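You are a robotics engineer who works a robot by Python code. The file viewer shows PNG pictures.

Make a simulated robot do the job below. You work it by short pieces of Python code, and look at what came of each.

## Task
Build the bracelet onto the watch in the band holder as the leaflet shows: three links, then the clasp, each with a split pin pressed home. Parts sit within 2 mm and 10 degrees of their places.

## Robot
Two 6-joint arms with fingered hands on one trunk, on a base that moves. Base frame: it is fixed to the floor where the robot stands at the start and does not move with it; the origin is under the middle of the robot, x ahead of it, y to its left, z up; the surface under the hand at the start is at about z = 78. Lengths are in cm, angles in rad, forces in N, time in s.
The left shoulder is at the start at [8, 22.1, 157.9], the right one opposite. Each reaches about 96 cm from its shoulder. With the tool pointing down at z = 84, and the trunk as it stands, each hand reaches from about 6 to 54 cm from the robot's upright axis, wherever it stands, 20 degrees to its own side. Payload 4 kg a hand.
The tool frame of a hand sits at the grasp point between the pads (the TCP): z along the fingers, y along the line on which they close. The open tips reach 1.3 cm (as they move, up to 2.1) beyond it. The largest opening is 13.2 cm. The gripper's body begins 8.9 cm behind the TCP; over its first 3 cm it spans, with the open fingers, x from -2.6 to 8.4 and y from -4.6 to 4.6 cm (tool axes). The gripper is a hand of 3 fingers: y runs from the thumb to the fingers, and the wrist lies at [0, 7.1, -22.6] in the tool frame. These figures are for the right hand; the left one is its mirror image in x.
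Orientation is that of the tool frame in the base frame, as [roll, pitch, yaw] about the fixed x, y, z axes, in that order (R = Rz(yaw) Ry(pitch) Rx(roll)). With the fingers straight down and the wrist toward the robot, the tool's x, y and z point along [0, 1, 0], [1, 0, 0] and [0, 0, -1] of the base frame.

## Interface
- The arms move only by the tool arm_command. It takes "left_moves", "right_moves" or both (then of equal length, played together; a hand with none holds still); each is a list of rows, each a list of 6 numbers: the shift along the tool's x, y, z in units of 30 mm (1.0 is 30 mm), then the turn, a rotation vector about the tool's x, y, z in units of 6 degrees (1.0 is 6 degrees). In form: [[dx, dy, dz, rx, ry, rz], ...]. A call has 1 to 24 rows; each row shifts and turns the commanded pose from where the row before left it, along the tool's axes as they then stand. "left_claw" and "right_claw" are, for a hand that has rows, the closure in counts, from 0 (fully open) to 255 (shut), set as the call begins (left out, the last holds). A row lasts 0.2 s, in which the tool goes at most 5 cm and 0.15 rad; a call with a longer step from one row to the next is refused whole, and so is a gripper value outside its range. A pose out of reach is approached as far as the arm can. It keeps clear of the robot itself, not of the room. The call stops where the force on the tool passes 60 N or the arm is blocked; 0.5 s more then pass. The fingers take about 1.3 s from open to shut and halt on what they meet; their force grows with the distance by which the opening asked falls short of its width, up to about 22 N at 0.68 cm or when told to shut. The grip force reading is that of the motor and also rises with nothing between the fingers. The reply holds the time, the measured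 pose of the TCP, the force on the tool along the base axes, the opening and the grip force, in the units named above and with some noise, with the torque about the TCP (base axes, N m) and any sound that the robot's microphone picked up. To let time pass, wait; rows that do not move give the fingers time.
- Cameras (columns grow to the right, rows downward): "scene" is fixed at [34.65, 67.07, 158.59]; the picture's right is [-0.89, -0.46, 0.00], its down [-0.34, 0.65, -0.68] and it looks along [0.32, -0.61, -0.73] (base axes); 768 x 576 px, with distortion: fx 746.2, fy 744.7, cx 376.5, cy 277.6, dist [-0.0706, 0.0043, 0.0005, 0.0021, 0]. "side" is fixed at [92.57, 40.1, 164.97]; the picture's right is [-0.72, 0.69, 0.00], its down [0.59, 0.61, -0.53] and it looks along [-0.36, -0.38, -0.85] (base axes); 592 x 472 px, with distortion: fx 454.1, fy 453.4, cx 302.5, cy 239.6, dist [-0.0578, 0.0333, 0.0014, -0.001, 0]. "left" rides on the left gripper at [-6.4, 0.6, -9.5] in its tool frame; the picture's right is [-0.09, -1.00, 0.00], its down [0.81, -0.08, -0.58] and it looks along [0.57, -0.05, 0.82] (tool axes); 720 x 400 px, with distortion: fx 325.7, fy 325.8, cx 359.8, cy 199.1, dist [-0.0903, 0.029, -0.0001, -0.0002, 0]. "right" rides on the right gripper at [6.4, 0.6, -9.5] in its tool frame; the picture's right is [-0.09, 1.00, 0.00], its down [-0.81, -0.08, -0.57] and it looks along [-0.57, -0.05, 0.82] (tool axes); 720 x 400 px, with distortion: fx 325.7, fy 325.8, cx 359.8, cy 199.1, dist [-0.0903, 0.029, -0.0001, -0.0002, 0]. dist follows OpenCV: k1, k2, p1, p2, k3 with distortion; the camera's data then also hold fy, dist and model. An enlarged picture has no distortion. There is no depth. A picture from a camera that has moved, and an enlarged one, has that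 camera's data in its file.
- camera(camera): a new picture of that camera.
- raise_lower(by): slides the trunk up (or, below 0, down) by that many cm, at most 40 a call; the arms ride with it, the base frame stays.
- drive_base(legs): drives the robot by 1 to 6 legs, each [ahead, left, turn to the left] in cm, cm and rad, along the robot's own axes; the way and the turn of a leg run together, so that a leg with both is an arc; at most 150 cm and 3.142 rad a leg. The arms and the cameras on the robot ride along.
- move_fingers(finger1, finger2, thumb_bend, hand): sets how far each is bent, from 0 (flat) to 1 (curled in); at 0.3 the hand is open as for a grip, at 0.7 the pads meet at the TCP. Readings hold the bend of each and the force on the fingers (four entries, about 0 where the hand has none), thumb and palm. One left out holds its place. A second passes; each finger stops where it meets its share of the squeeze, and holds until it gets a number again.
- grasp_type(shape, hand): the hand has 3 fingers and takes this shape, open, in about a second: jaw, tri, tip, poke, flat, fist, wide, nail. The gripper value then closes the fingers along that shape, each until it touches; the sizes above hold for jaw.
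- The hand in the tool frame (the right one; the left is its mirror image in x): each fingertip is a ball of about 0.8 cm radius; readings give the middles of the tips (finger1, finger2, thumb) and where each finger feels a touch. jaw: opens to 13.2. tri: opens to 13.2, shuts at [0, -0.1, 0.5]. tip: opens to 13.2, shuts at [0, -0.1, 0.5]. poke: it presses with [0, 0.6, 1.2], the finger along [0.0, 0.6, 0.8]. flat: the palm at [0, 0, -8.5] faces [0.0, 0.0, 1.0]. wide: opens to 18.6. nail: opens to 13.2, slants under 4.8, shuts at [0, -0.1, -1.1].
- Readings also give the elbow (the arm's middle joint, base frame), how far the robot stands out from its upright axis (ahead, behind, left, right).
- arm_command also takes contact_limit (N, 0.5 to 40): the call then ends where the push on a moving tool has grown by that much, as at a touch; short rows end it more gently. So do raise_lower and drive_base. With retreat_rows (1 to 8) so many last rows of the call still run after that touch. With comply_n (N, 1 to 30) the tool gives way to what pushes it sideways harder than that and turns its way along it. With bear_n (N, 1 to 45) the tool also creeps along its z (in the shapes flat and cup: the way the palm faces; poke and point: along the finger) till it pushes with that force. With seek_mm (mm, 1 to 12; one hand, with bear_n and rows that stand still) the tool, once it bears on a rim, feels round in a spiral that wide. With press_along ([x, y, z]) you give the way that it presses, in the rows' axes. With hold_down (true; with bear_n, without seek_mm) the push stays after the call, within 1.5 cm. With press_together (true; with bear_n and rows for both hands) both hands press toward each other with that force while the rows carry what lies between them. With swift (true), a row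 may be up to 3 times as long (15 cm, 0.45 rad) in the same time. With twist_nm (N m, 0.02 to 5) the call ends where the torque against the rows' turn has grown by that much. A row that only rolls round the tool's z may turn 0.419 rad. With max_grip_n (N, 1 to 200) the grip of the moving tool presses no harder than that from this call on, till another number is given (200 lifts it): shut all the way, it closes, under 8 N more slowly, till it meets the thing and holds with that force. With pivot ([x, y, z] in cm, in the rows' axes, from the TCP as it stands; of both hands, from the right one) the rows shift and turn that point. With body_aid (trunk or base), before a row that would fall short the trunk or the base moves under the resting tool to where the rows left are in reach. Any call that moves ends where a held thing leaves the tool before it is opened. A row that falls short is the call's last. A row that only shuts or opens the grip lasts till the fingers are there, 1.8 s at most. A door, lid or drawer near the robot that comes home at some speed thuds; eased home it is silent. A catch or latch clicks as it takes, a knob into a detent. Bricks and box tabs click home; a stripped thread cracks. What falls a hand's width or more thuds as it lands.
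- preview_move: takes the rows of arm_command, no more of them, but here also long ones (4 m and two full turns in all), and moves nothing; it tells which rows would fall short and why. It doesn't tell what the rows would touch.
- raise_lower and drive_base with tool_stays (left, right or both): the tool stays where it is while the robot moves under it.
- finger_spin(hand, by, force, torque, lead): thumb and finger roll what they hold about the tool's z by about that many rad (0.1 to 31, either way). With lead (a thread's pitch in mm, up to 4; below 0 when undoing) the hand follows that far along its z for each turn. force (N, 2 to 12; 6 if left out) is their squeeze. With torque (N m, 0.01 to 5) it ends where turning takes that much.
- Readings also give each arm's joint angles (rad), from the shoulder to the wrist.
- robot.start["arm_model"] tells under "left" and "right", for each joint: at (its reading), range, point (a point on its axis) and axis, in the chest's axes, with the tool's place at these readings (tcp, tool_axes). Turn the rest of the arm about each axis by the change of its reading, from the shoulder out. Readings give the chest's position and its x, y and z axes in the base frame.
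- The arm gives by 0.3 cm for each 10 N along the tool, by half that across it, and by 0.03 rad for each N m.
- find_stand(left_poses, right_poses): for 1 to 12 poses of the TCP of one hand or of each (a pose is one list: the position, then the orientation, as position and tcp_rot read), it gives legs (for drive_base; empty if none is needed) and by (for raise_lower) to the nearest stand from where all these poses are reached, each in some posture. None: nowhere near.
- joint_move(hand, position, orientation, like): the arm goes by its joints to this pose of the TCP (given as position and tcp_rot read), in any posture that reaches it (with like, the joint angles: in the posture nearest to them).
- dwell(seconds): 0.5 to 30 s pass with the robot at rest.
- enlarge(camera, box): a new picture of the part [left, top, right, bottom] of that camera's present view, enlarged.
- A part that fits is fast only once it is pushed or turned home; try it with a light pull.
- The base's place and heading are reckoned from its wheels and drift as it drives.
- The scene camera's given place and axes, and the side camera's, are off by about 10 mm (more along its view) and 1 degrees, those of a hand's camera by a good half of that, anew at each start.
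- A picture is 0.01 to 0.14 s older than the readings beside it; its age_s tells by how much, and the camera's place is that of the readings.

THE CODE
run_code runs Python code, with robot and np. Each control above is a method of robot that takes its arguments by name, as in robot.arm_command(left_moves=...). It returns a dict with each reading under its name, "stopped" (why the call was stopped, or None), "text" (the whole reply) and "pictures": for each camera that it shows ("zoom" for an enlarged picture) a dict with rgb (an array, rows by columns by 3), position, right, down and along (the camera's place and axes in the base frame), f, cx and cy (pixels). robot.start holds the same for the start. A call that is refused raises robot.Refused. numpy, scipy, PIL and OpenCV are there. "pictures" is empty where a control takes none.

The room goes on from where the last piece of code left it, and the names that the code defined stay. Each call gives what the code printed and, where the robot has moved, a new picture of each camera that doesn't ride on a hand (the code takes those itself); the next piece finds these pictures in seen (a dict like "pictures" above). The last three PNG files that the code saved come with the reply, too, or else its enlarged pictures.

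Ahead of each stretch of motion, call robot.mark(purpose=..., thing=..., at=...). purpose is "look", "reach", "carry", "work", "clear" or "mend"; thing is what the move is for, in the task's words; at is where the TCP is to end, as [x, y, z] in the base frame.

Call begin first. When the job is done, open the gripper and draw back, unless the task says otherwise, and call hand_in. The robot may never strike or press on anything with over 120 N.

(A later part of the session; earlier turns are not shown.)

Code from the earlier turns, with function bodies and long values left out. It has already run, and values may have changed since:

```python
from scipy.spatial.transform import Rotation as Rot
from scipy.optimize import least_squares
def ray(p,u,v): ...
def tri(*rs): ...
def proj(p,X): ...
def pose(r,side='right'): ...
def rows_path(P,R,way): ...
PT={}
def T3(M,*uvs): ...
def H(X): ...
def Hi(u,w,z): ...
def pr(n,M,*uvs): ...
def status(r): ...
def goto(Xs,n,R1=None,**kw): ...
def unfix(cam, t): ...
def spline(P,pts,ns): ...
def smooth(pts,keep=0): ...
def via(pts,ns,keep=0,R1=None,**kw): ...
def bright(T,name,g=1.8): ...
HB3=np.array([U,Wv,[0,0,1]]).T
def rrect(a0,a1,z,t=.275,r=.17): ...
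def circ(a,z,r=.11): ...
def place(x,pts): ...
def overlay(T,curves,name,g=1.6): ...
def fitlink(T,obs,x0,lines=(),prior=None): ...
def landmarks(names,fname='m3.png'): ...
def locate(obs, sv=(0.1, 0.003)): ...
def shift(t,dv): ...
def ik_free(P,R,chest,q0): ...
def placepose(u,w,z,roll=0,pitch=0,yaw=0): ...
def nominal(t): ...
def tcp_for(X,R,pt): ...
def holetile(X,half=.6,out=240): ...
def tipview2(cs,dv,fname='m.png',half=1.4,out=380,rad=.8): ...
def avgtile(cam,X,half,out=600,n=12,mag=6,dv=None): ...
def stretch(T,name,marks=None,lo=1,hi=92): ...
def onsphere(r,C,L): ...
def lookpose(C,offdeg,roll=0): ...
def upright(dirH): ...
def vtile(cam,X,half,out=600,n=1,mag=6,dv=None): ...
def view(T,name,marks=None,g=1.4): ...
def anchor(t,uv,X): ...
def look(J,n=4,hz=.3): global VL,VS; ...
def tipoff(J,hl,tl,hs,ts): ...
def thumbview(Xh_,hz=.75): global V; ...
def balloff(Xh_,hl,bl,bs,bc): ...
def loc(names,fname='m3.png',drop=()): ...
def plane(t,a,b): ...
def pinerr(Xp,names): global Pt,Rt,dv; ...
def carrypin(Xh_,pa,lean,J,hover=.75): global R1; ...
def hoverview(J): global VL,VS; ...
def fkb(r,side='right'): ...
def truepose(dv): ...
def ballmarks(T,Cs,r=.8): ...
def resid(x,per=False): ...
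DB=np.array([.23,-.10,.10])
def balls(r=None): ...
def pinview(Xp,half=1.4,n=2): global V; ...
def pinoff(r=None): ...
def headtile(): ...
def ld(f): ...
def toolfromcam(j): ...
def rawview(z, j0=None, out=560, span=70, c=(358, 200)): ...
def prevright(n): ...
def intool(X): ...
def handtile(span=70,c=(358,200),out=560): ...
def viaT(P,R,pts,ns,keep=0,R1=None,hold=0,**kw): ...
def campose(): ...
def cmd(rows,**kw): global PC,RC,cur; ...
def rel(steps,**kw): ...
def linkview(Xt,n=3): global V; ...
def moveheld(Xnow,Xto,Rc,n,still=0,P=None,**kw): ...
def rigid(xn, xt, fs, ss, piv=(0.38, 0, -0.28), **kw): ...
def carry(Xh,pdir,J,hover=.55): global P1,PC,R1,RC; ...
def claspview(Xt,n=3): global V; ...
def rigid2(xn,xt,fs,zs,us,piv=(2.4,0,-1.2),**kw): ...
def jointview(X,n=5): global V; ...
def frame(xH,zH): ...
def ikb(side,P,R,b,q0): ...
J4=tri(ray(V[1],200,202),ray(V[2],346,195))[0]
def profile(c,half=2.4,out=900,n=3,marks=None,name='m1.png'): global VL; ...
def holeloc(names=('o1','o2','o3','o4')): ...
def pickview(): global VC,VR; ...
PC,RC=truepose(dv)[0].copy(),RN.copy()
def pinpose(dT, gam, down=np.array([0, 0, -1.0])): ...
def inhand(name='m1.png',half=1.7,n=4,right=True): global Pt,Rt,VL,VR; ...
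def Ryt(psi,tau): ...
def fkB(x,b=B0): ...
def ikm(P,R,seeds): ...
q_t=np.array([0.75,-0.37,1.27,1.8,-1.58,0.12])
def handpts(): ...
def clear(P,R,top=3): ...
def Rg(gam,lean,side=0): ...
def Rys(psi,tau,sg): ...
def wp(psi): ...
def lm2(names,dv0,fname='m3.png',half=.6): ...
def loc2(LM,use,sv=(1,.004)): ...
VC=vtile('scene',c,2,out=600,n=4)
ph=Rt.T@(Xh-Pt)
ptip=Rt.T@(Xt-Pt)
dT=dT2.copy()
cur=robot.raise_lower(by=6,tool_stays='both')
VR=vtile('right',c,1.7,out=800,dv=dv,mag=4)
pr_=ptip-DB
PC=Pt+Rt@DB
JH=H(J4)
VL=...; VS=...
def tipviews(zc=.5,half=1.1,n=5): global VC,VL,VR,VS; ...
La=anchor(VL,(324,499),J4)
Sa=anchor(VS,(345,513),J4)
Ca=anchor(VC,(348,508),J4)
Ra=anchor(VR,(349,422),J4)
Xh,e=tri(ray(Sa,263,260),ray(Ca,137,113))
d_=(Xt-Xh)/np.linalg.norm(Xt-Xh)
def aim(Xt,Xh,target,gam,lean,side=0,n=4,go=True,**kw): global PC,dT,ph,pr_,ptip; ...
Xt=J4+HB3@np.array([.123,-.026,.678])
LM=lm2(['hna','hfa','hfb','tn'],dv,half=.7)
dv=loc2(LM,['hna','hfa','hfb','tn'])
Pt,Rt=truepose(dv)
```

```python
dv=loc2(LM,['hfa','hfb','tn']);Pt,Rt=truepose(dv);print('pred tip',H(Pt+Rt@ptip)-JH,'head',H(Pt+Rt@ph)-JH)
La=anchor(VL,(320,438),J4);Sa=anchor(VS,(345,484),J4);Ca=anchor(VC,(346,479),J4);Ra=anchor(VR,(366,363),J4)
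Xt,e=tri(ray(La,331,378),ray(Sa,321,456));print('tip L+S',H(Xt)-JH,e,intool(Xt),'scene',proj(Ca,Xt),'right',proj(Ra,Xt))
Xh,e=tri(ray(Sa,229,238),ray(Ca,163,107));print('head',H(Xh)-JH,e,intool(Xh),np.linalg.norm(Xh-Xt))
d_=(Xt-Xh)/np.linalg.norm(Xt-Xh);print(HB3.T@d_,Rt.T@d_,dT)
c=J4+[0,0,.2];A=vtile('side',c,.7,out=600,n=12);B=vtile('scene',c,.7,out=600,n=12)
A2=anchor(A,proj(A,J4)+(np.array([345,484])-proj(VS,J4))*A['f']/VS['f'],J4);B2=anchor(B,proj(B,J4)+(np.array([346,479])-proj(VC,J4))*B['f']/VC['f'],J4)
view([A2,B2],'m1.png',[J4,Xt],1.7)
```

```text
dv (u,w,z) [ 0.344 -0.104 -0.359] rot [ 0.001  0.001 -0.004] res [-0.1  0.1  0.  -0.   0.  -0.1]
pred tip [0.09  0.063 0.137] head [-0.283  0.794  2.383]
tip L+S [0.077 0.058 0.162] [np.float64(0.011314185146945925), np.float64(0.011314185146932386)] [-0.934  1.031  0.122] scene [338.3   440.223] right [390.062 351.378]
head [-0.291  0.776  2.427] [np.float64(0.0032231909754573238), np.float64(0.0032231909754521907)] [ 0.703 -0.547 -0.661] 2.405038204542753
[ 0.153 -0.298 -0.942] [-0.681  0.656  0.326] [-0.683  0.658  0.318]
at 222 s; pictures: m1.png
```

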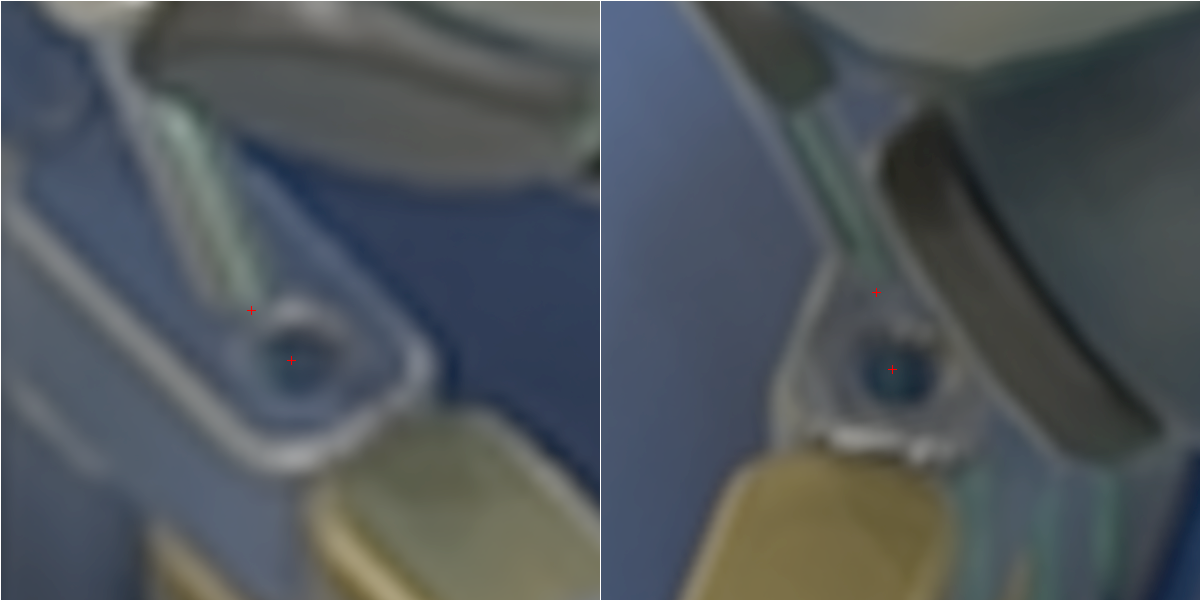

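```python
rel([(-.08,-.045,-.03),(0,-.015,-.1),(0,0,-.1)],contact_limit=3)
LM=lm2(['hfa','hfb','tn'],dv,half=.7);dv=loc2(LM,['hfa','hfb','tn'])
ptip=Rt.T@(Xt-Pt);ph=Rt.T@(Xh-Pt)
Pt,Rt=truepose(dv);print('pred tip',H(Pt+Rt@ptip)-JH,'head',H(Pt+Rt@ph)-JH)
tipviews(.3)
```

```text
t 223.3 H [10.305  0.502 83.21 ] rot err [ 0.942  0.164 -1.183] F [0.2, 0.3, -0.7] w 0.0 grip 0.1 stopped None
  tips [[1.14, 0.34, -1.24], [-1.24, 0.25, -1.2], [0.06, -0.5, -1.38]] bend [0.77, 0.77, 0.61] ff [0.0, 0.0, 0.0, 0.1, 0.0, 0.0] chest z 151.41
  commanded [10.478  0.554 83.11 ] cam-derived [10.164  0.324 83.27 ]
dv (u,w,z) [ 0.428  0.013 -0.254] rot [ 0.001  0.001 -0.003] res [-0.   0.1  0.  -0.   0.  -0.1]
pred tip [ 0.013 -0.013  0.035] head [-0.357  0.704  2.3  ]
at 223 s; pictures: scene, side, m3.png, m1.png, m2.png
```

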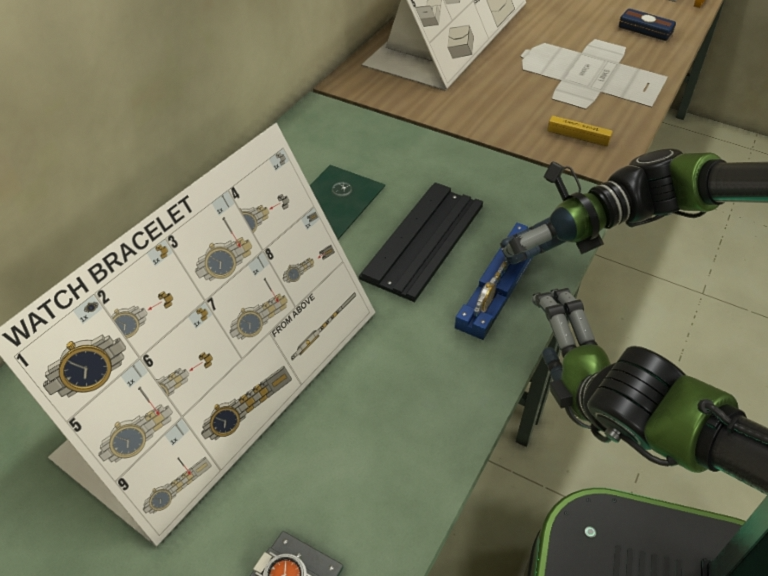

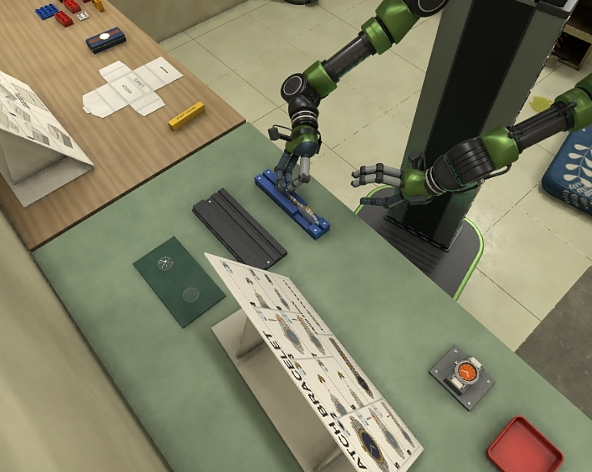

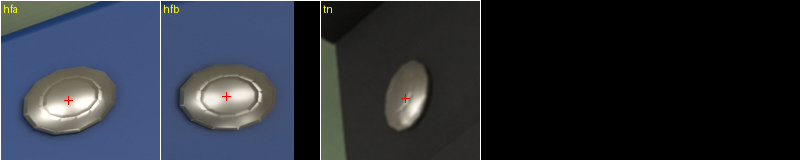

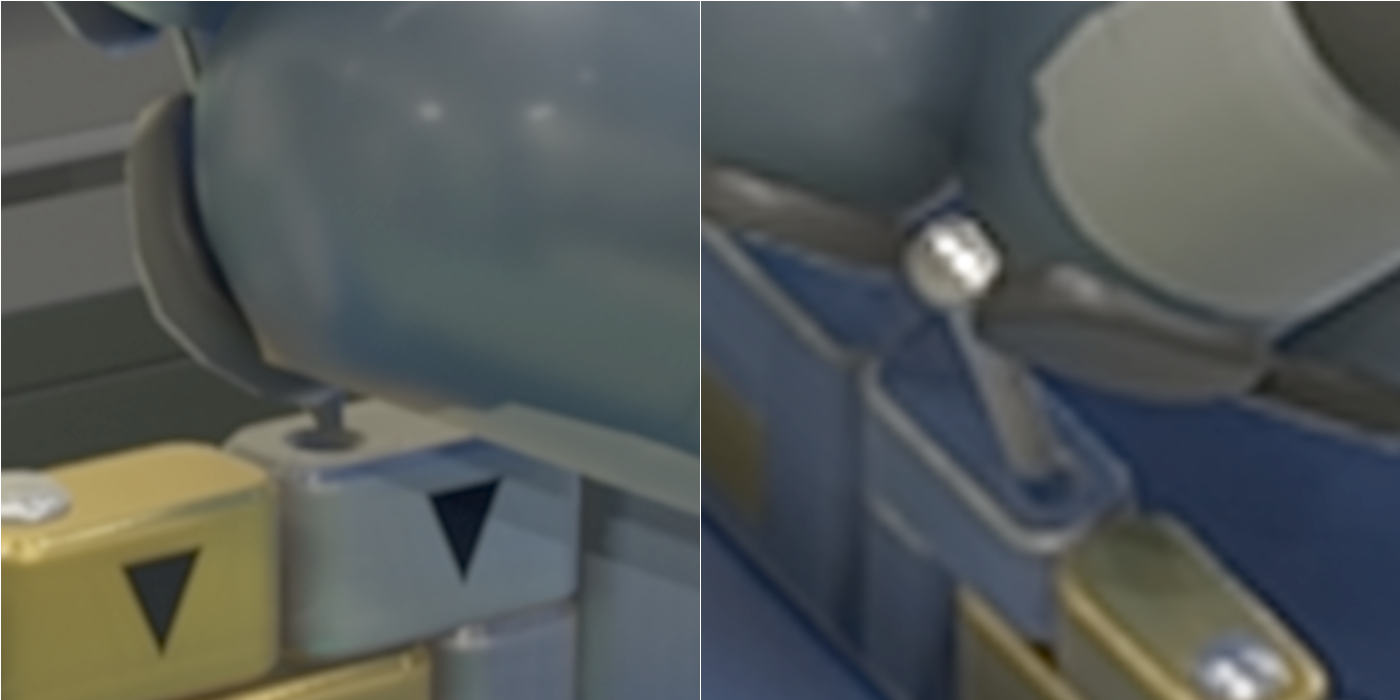

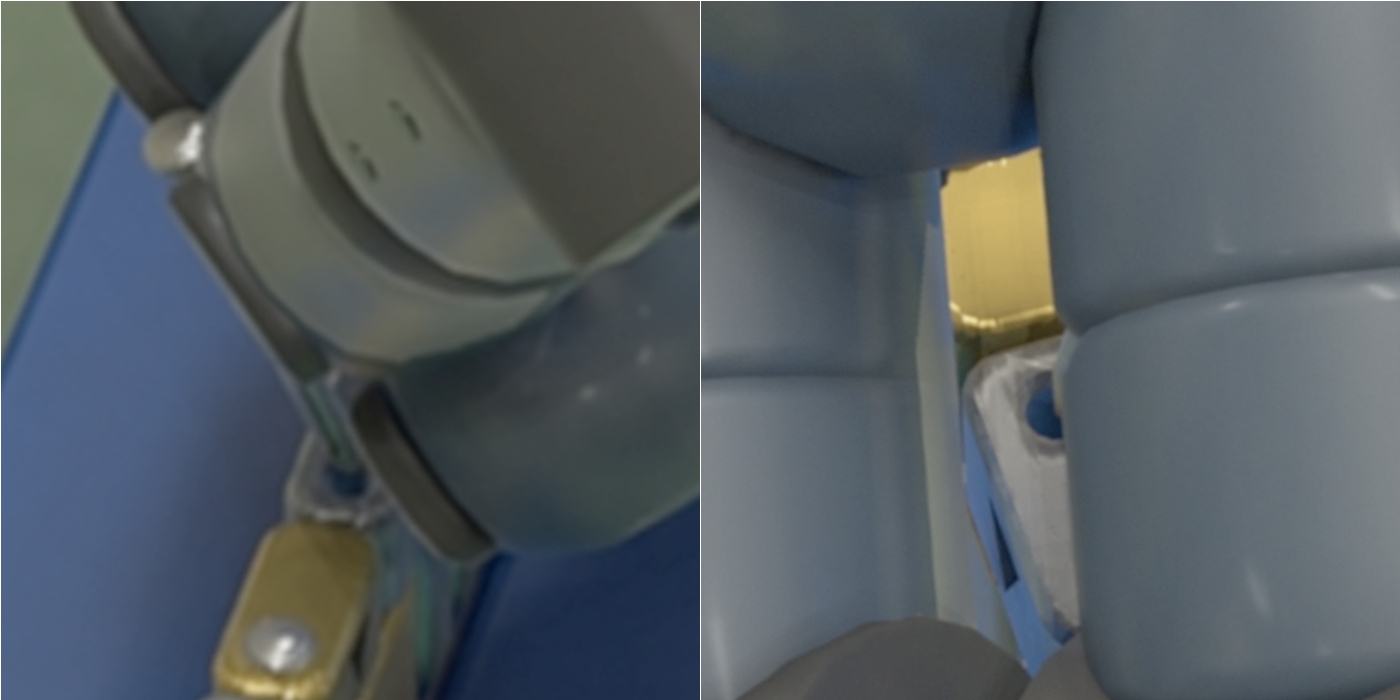

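```python
Sa=anchor(VS,(345,484),J4);Ca=anchor(VC,(346,479),J4)
Xh,e=tri(ray(Sa,254,260),ray(Ca,174,142));print('head',H(Xh)-JH,e,intool(Xh))
Xt=J4+HB3@np.array([.02,-.015,0.]);print(np.linalg.norm(Xh-Xt))
def aim2(Xt,Xh,target,gam,lean,side=0,n=5,go=True,**kw):
    global dT,PC,ptip,ph,pr_
    Pt,Rt=truepose(dv);PC=Pt+Rt@DB
    ptip=Rt.T@(Xt-Pt);ph=Rt.T@(Xh-Pt);dT=(ptip-ph)/np.linalg.norm(ptip-ph);pr_=RC.T@(Xt-PC)
    g0=least_squares(lambda x:Rot.from_matrix(Rg(*x)@RC.T).as_rotvec(),[60,20,0]).x;g1=np.array([gam,lean,side],float);print('from',g0,'to',g1)
    ss=(1-np.cos(np.pi*np.arange(1,n+1)/n))/2;way=[]
    for i,s_ in enumerate(ss):
        R=Rg(*(g0+(g1-g0)*s_));T=Xt+(target-Xt)*((i+1)/n)**.55;way.append((T-R@pr_,R))
    P,R=way[-1];print(clear(P-R@DB,R,3));rows=rows_path(PC,RC,way)
    t=robot.preview_move(right_moves=rows)['text'].split('\n')[0];print(t)
    if go and t.startswith('every'): cmd(rows,**kw)
aim2(Xt,Xh,J4+HB3@np.array([-.01,-.02,-.17]),66,11,n=5,contact_limit=3)
LM=lm2(['hfa','hfb','tn'],dv,half=.7);dv=loc2(LM,['hfa','hfb','tn'])
Pt,Rt=truepose(dv);print('pred tip',H(Pt+Rt@ptip)-JH,'head',H(Pt+Rt@ph)-JH)
tipviews(.5,1.25)
```

```text
head [-0.351  0.704  2.289] [np.float64(0.00889872838017908), np.float64(0.008898728380173424)] [ 0.699 -0.536 -0.656]
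2.4278417382962667
from [63.503 19.395  0.004] to [66. 11.  0.]
[(0.33, 'wall', 'n2'), (0.39, 'wall', 'f2_0'), (0.46, 'wall', 'f1_0')]
every row is in reach
t 224.9 H [10.42   0.377 83.04 ] rot err [ 1.09   0.214 -1.102] F [-0.4, 0.0, -0.5] w 0.0 grip 0.0 stopped None
  tips [[1.14, 0.34, -1.24], [-1.24, 0.25, -1.2], [0.06, -0.5, -1.38]] bend [0.77, 0.77, 0.61] ff [0.1, 0.0, 0.1, 0.0, 0.0, 0.0] chest z 151.41
  commanded [10.643  0.452 83.076] cam-derived [10.446  0.251 83.142]
dv (u,w,z) [ 0.3    0.067 -0.425] rot [ 0.004  0.005 -0.   ] res [ 2.3  0.2 -2.  -0.4 -0.3  0.2]
pred tip [ 0.036  0.11  -0.328] head [-0.139  0.516  2.059]
at 225 s; pictures: scene, side, m3.png, m1.png, m2.png
```

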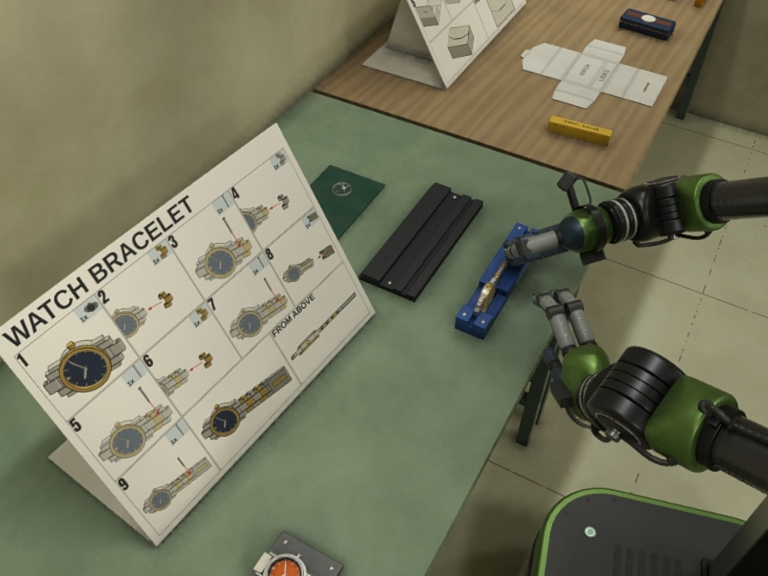

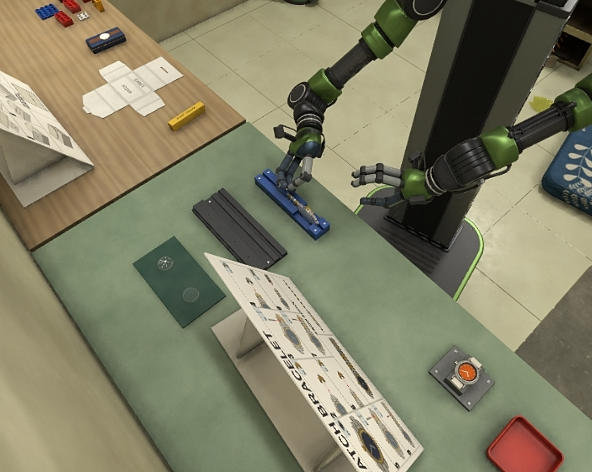

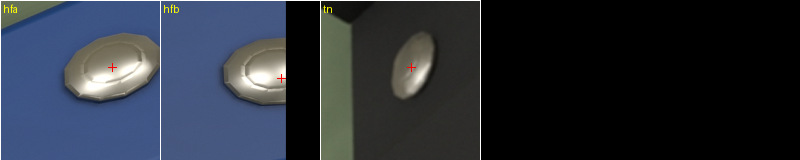

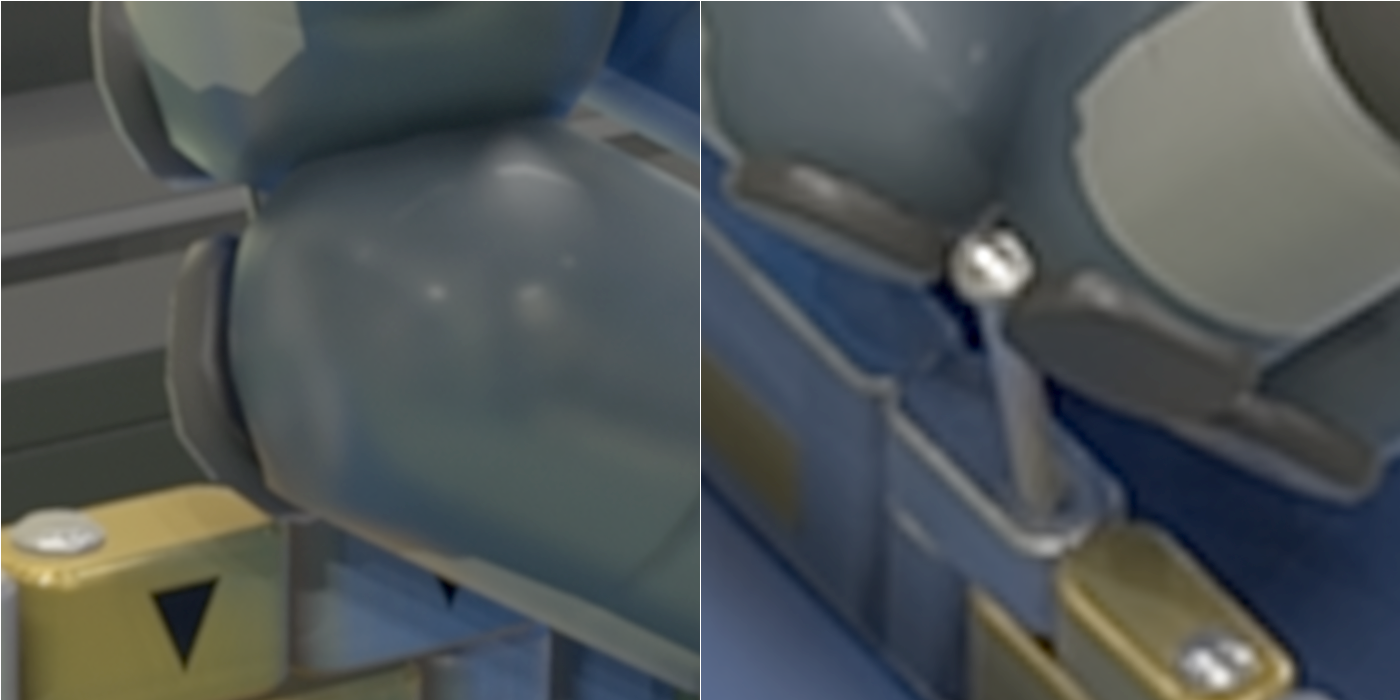

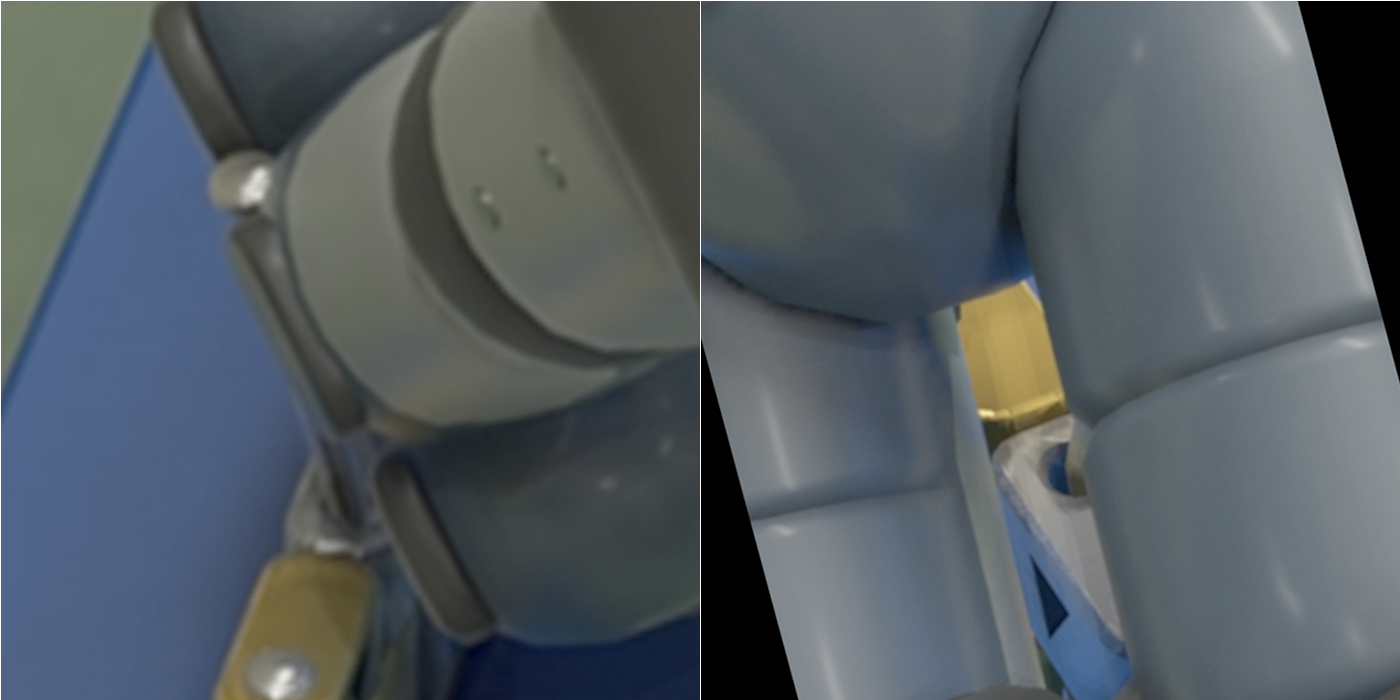

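```python
Sa=anchor(VS,(345.6,493.4),J4);Ca=anchor(VC,(348,508),J4)
OFFS={'side':(np.array([345.6,493.4])-proj(VS,J4))/VS['f'],'scene':(np.array([348,508])-proj(VC,J4))/VC['f']}
def fixed(t,cam):
    q=dict(t);q['cx']=t['cx']+OFFS[cam][0]*t['f'];q['cy']=t['cy']+OFFS[cam][1]*t['f'];return q
Xh,e=tri(ray(Sa,292,262),ray(Ca,245,182));print('head',H(Xh)-JH,e)
v=Xh-J4;print('depth',2.42-np.linalg.norm(v),'lean',np.degrees(np.arccos(v[2]/np.linalg.norm(v))))
dv=locate([(LM[k][0],LM[k][1],PT[k]) for k in ('hfa','tn')],(1,.002));Pt,Rt=truepose(dv);print(intool(Xh),'pred head',H(Pt+Rt@ph)-JH)
Pt2=Xh-Rt@ph;print(clear(Pt2,Rt,6))
for gam,lean in ((66,5),(70,5),(70,2),(74,4)):
    for dep in (.3,.4):
        R=Rg(gam,lean);P=tcp_for(J4-[0,0,dep],R,ptip);print(gam,lean,dep,clear(P,R,4),ikm(P,R,[q_t])[0][1])
```

```text
head [-0.181  0.43   2.137] [np.float64(0.008540475902618146), np.float64(0.008540475902606497)]
depth 0.23237512056568832 lean 12.3031622756693
dv (u,w,z) [ 0.234  0.028 -0.281] rot [ 0.001  0.001 -0.003] res [ 0.   0.4 -0.  -0.4]
[ 0.651 -0.532 -0.673] pred head [-0.166  0.472  2.161]
[(0.25, 'wall', 'n2'), (0.32, 'wall', 'f2_0'), (0.38, 'wall', 'f1_0'), (0.38, 'wall', 'f1_1'), (0.4, 'lips', 'f2_0'), (0.4, 'lips', 'f2_1')]
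66 5 0.3 [(0.06, 'lips', 'f2_1'), (0.14, 'lips', 'f2_0'), (0.19, 'wall', 'f1_0'), (0.19, 'wall', 'f1_1')] -0.29
66 5 0.4 [(-0.04, 'lips', 'f2_1'), (0.04, 'lips', 'f2_0'), (0.09, 'wall', 'f1_0'), (0.09, 'wall', 'f1_1')] -0.29
70 5 0.3 [(0.09, 'lips', 'f2_1'), (0.14, 'lips', 'f2_0'), (0.21, 'wall', 'f1_0'), (0.21, 'wall', 'f1_1')] -0.32
70 5 0.4 [(-0.01, 'lips', 'f2_1'), (0.04, 'lips', 'f2_0'), (0.12, 'wall', 'f1_0'), (0.12, 'wall', 'f1_1')] -0.31
70 2 0.3 [(-0.06, 'lips', 'f2_1'), (0.03, 'lips', 'f2_0'), (0.16, 'wall', 'f1_0'), (0.16, 'wall', 'f1_1')] -0.29
70 2 0.4 [(-0.16, 'lips', 'f2_1'), (-0.07, 'lips', 'f2_0'), (0.06, 'wall', 'f1_0'), (0.06, 'wall', 'f1_1')] -0.28
74 4 0.3 [(0.09, 'lips', 'f2_1'), (0.1, 'lips', 'f2_0'), (0.2, 'wall', 'n2'), (0.26, 'wall', 'f1_0')] -0.33
74 4 0.4 [(0.0, 'lips', 'f2_0'), (-0.0, 'lips', 'f2_1'), (0.16, 'wall', 'n2'), (0.17, 'wall', 'f1_0')] -0.33
at 225 s; pictures: none, as the robot has not moved
```

```python
print(cur['right_shape'])
v=(J4-Xh)/np.linalg.norm(J4-Xh);Xt=Xh+2.42*v
aim2(Xt,Xh,J4+HB3@np.array([-.02,-.04,-.30]),70,6.5,n=4,contact_limit=2.5)
print(cur['right_shape'])
tipviews(.5,1.25)
```

```text
fingers
from [66.121 12.566  0.208] to [70.   6.5  0. ]
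[(0.09, 'lips', 'f2_1'), (0.15, 'lips', 'f2_0'), (0.18, 'wall', 'n2')]
every row is in reach
t 226.2 H [10.462  0.329 83.28 ] rot err [ 1.178  0.275 -1.023] F [0.5, -0.7, 0.4] w 0.0 grip 0.1 stopped None
  tips [[1.14, 0.34, -1.24], [-1.24, 0.25, -1.2], [0.06, -0.5, -1.38]] bend [0.77, 0.77, 0.61] ff [0.0, 0.1, 0.0, 0.1, 0.0, 0.1] chest z 151.41
  commanded [10.726  0.42  83.017] cam-derived [10.3    0.126 83.225]
fingers
at 226 s; pictures: scene, side, m1.png, m2.png
```

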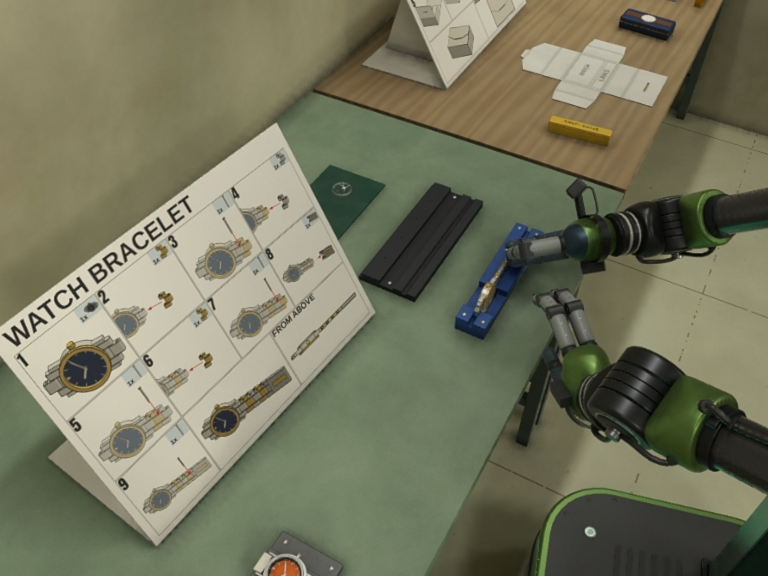

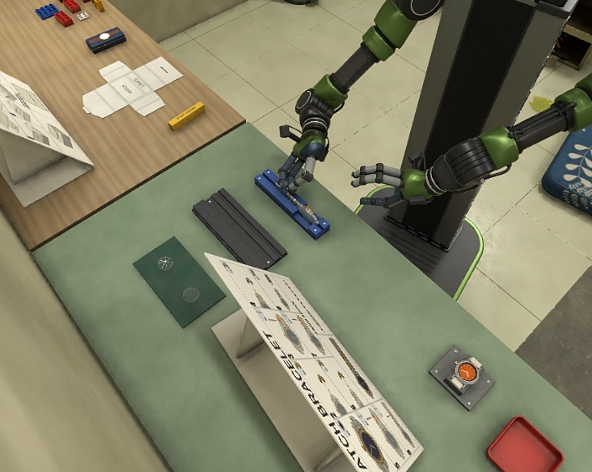

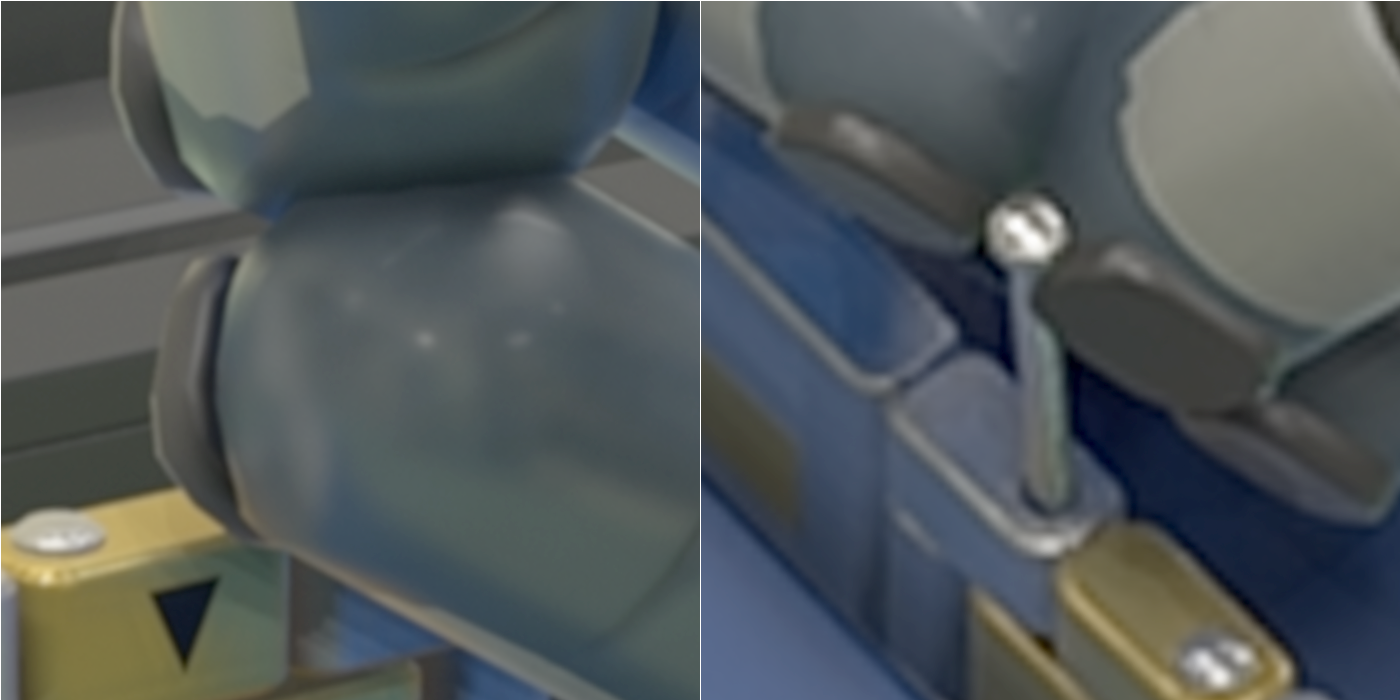

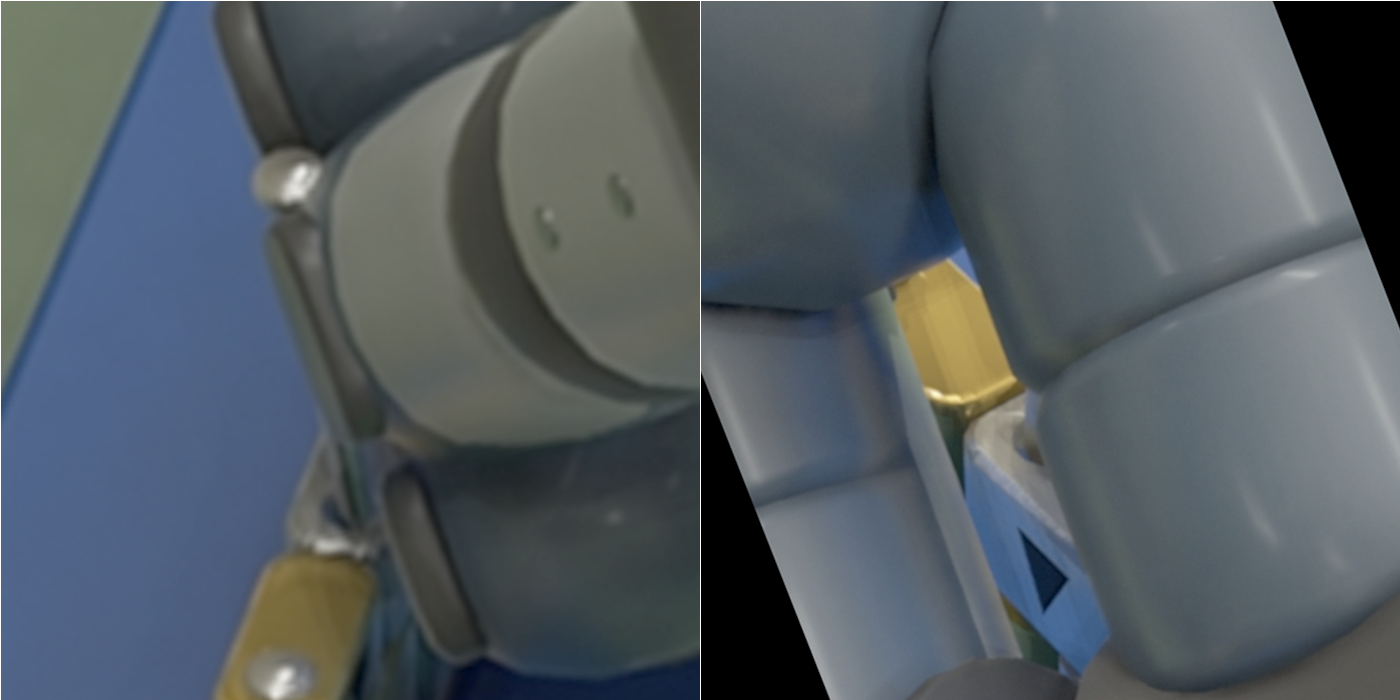

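```python
def headat(s,c_):
    X,e=tri(ray(fixed(VS,'side'),*s),ray(fixed(VC,'scene'),*c_));v=X-J4
    print('head',H(X)-JH,np.round(e,3),'depth',2.42-np.linalg.norm(v),'lean',np.degrees(np.arccos(v[2]/np.linalg.norm(v))));return X
Xh=headat((327,230),(287,180))
LM=lm2(['hfa','hna','tn'],dv,half=.8)
dv=locate([(LM[k][0],LM[k][1],PT[k]) for k in ('hfa','tn') if k in LM],(1,.002));Pt,Rt=truepose(dv);print(intool(Xh),'pred head',H(Pt+Rt@ph)-JH)
print(clear(Xh-Rt@ph,Rt,6))
print(cur['text'])
A=vtile('left',J4+HB3@np.array([1.5,-2,-.5]),3.2,out=900,n=3,mag=4);view([A],'m1.png',None,1.4)
```

```text
head [-0.172  0.234  2.193] [0.009 0.009] depth 0.20795810428219585 lean 7.537219580657171
dv (u,w,z) [ 0.294  0.016 -0.308] rot [ 0.001  0.001 -0.002] res [ 0.   0.3 -0.  -0.3]
[ 0.714 -0.495 -0.628] pred head [-0.221  0.164  2.194]
[(0.17, 'lips', 'f2_1'), (0.22, 'wall', 'n2'), (0.24, 'lips', 'f2_0'), (0.3, 'wall', 'f2_0'), (0.31, 'wall', 'f1_0'), (0.31, 'wall', 'f1_1')]
clock: 226.2
left_position: [41.34, 4.99, 86.52]
left_tcp_rot: [1.862, 0.081, 0.699]
left_ft_force: [-0.1, -1.2, -1.0]
left_wrist_torque: [0.03, -0.01, -0.01]
left_width: 6.96
left_grip_force: 0.0
left_shape: jaw
left_bend: [0.49, 0.49, 0.49]
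left_finger forces: [0.1, 0.0, 0.0, 0.0, 0.0, 0.0]
left_fingertips: [[-1.17, 4.29, 0.37], [1.26, 4.26, 0.52], [-0.03, -4.42, 0.5]]
left_joint angles: [-0.641, -0.387, 0.0, 1.595, 0.447, -0.745, -0.67]
left_elbow: [1.9, 33.87, 115.18]
right_position: [51.91, -7.87, 83.28]
right_tcp_rot: [-2.147, -0.721, -0.859]
right_ft_force: [0.5, -0.7, 0.4]
right_wrist_torque: [0.01, -0.02, -0.02]
right_width: 0.0
right_grip_force: 0.1
right_shape: fingers
right_bend: [0.77, 0.77, 0.61]
right_finger forces: [0.0, 0.1, 0.0, 0.1, 0.0, 0.1]
right_fingertips: [[1.14, 0.34, -1.24], [-1.24, 0.25, -1.2], [0.06, -0.5, -1.38]]
right_joint angles: [0.648, -0.337, 0.0, 1.124, 1.874, -1.401, 0.019]
right_elbow: [12.36, -10.31, 114.78]
right joints allow a turn about the tool's z of: [0.873, -1.222]
trunk travel left (down, up): [-77.0, 7.0]
robot x, y, heading: [7.94, 5.58, 0.207]
stands out: [40.7, 29.0, 36.1, 36.4]
chest position: [8.06, 5.97, 151.41]
chest axes: [[0.9793, 0.2023, -0.0005], [-0.2023, 0.9793, 0.0], [0.0005, 0.0001, 1.0]]
at 226 s; pictures: m3.png, m1.png
```

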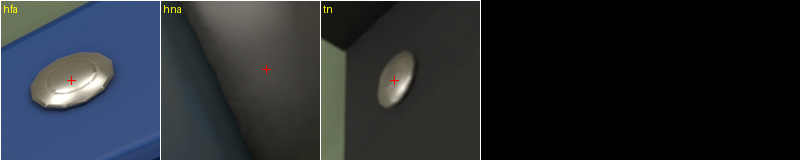

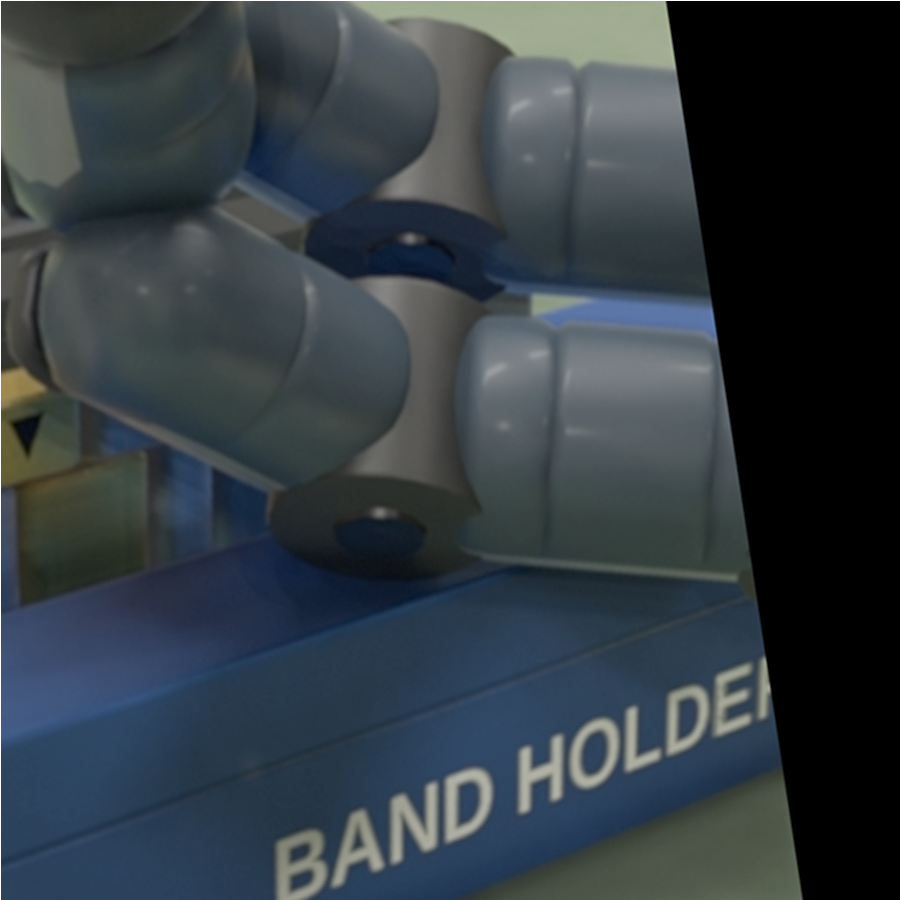

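```python
def scan(o,name,depth=0):
    if isinstance(o,dict):
        if 'right_shape' in o: print(name,o.get('clock'),o['right_shape'],o.get('right_bend'),o.get('right_width'))
        elif depth<2:
            for k,v in list(o.items())[:50]: scan(v,f'{name}[{k}]',depth+1)
    elif isinstance(o,(list,tuple)) and depth<2:
        for i,v in enumerate(o[:50]): scan(v,f'{name}[{i}]',depth+1)
for k,v in list(globals().items()):
    if not k.startswith('__'): scan(v,k)
Pl,Rl=pose(cur,'left')
for p in ([0,-8.4,.4],[0,-8.4,-4],[0,-7.5,1.3],[1.2,8.2,.5],[0,0,0]): print(p,H(Pl+Rl@p))
```

```text
rB 9.4 tip [0.3, 0.3, 0.3] 13.17
cur 226.2 fingers [0.77, 0.77, 0.61] 0.0
rC 11.8 tip [0.64, 0.64, 0.63] 2.44
[0, -8.4, 0.4] [ -2.97  -12.652  78.386]
[0, -8.4, -4] [ -6.144 -15.428  79.645]
[0, -7.5, 1.3] [ -2.178 -11.858  78.987]
[1.2, 8.2, 0.5] [-1.066 -7.537 94.109]
[0, 0, 0] [ -1.922 -10.794  86.52 ]
at 226 s; pictures: none, as the robot has not moved
```

```python
robot.mark(purpose='look',thing='left hand opened, to check that the nail shape is kept before the split pin is let go',at=[float(v) for v in cur['left_position']])
r_=robot.grasp_type(shape='nail',hand='left');print(r_['left_shape'],r_['left_bend'],r_['left_ft_force'],r_['clock'])
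r_=robot.move_fingers(finger2=0.3,hand='left');print(r_['left_shape'],r_['left_bend'],r_['clock'])
robot.mark(purpose='mend',thing='fallen split pin, into the hole of the clasp',at=[float(v) for v in PC+HB3@np.array([.14,-.05,-.13])])
rows=[[float(v) for v in np.r_[RC.T@(HB3@np.array(s,float))/3,0,0,0]] for s in [(.07,-.025,-.06),(.07,-.025,-.07)]]
cmd(rows,left_moves=[[0.]*6]*2,left_claw=2,contact_limit=3)
print(cur['left_shape'],cur['left_bend'],cur['right_shape'])
tipviews(.5,1.25)
```

```text
nail [0.3, 0.3, 0.3] [0.2, -0.1, 0.5] 227.2
fingers [0.3, 0.3, 0.28] 228.0
t 228.8 H [10.529  0.172 83.17 ] rot err [ 1.178  0.277 -1.022] F [-0.4, 0.0, 1.1] w 0.0 grip 0.2 stopped None
  tips [[1.14, 0.34, -1.24], [-1.18, 0.15, -1.19], [0.06, -0.5, -1.38]] bend [0.77, 0.77, 0.61] ff [0.0, 0.2, 0.0, 0.1, 0.1, 0.0] chest z 151.41
  commanded [10.866  0.37  82.887] cam-derived [10.476  0.122 83.203]
nail [0.3, 0.3, 0.28] fingers
at 229 s; pictures: scene, side, m1.png, m2.png
```

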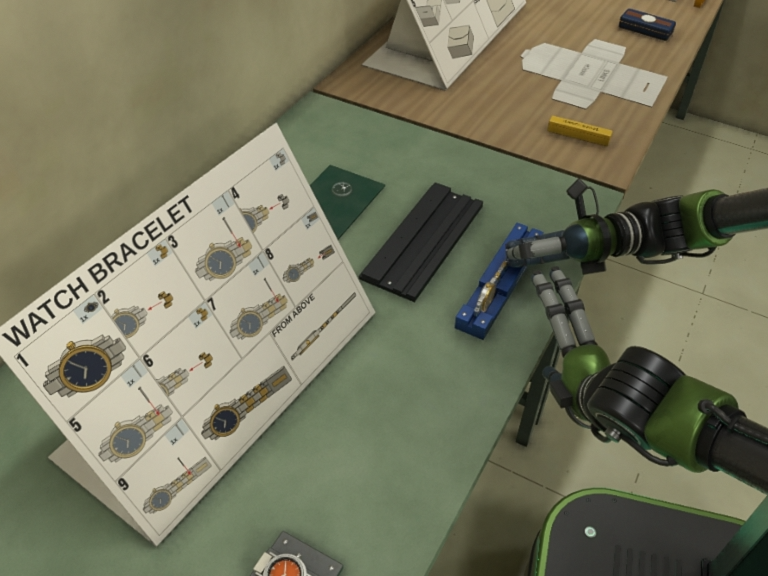

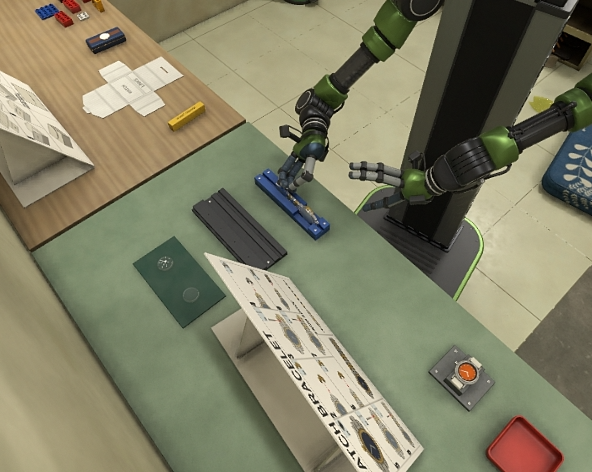

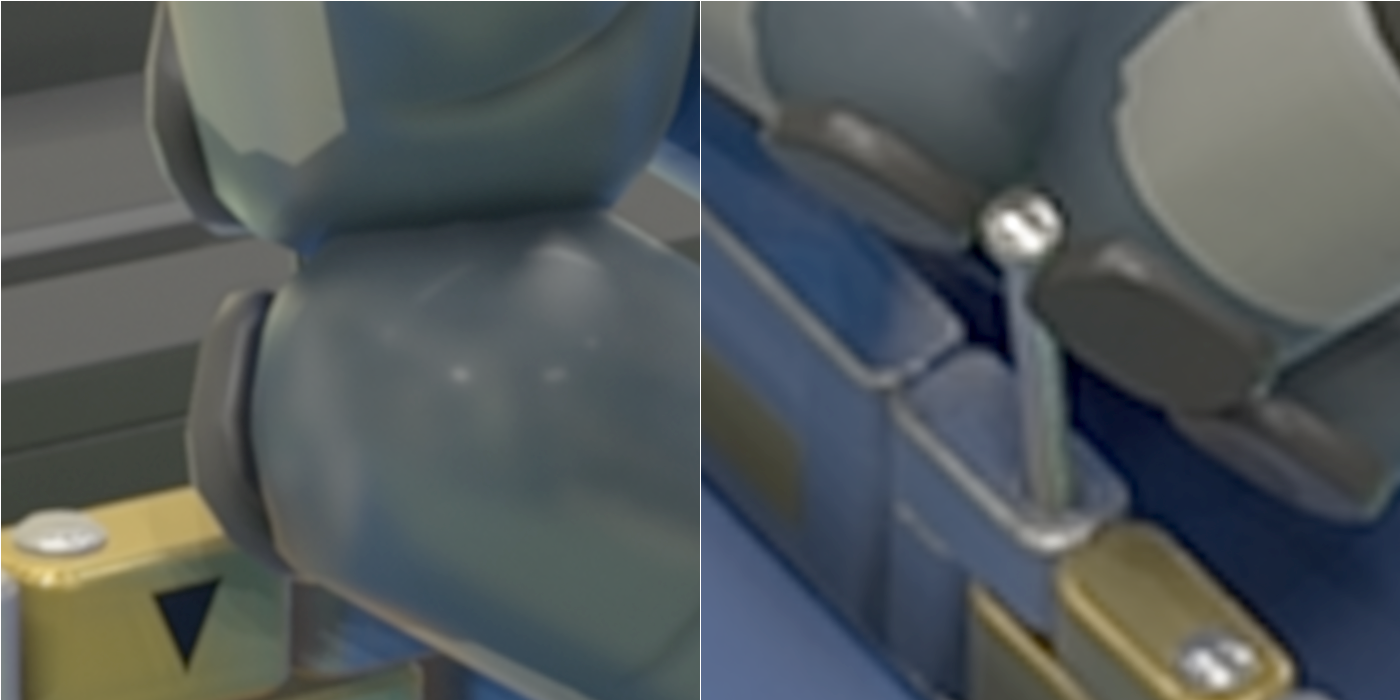

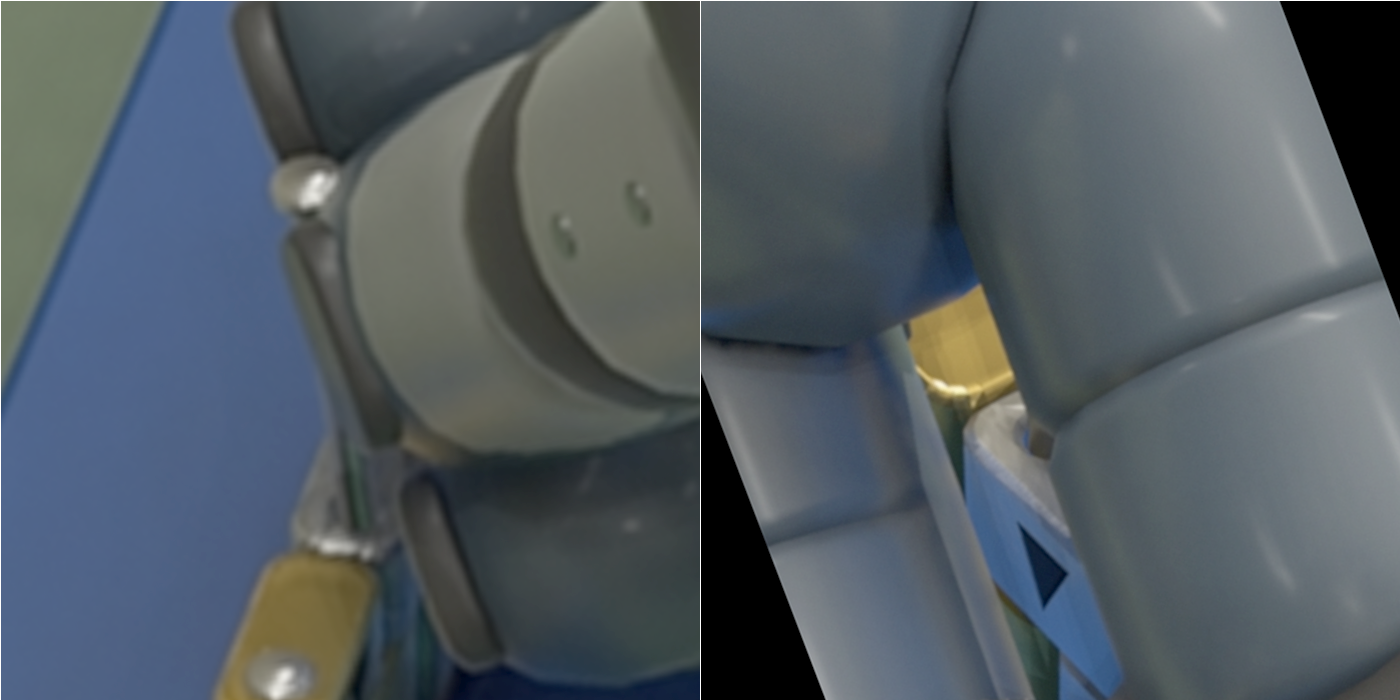

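```python
Xh=headat((322,226),(306,186))
robot.mark(purpose='clear',thing='split pin of the clasp, let go in its hole',at=[float(v) for v in PC])
cmd([[0.]*6],right_claw=241)
print(cur['right_shape'])
tipviews(.5,1.25)
```

```text
head [-0.064  0.176  2.069] [0.007 0.007] depth 0.34282108370690745 lean 5.172566915471755
t 230.0 H [10.413  0.317 83.4  ] rot err [ 1.173  0.28  -1.027] F [0.6, 4.0, 11.0] w 0.8 grip 0.0 stopped None
  tips [[1.22, 1.27, -1.1], [-1.14, 0.93, -1.22], [0.0, -1.31, -1.19]] bend [0.73, 0.74, 0.55] ff [2.6, 8.3, 0.1, 0.1, 0.1, 0.0] chest z 151.52
   left_mean force [-0.12, -0.01, -0.02]
   right_mean force [0.36, 2.05, 6.74]
   right_touch [[0.76, 3.85, -0.97], [-1.73, 3.96, -1.79], None]
  commanded [10.866  0.37  82.887] cam-derived [10.427  0.099 83.509]
nail
at 230 s; pictures: scene, side, m1.png, m2.png
```

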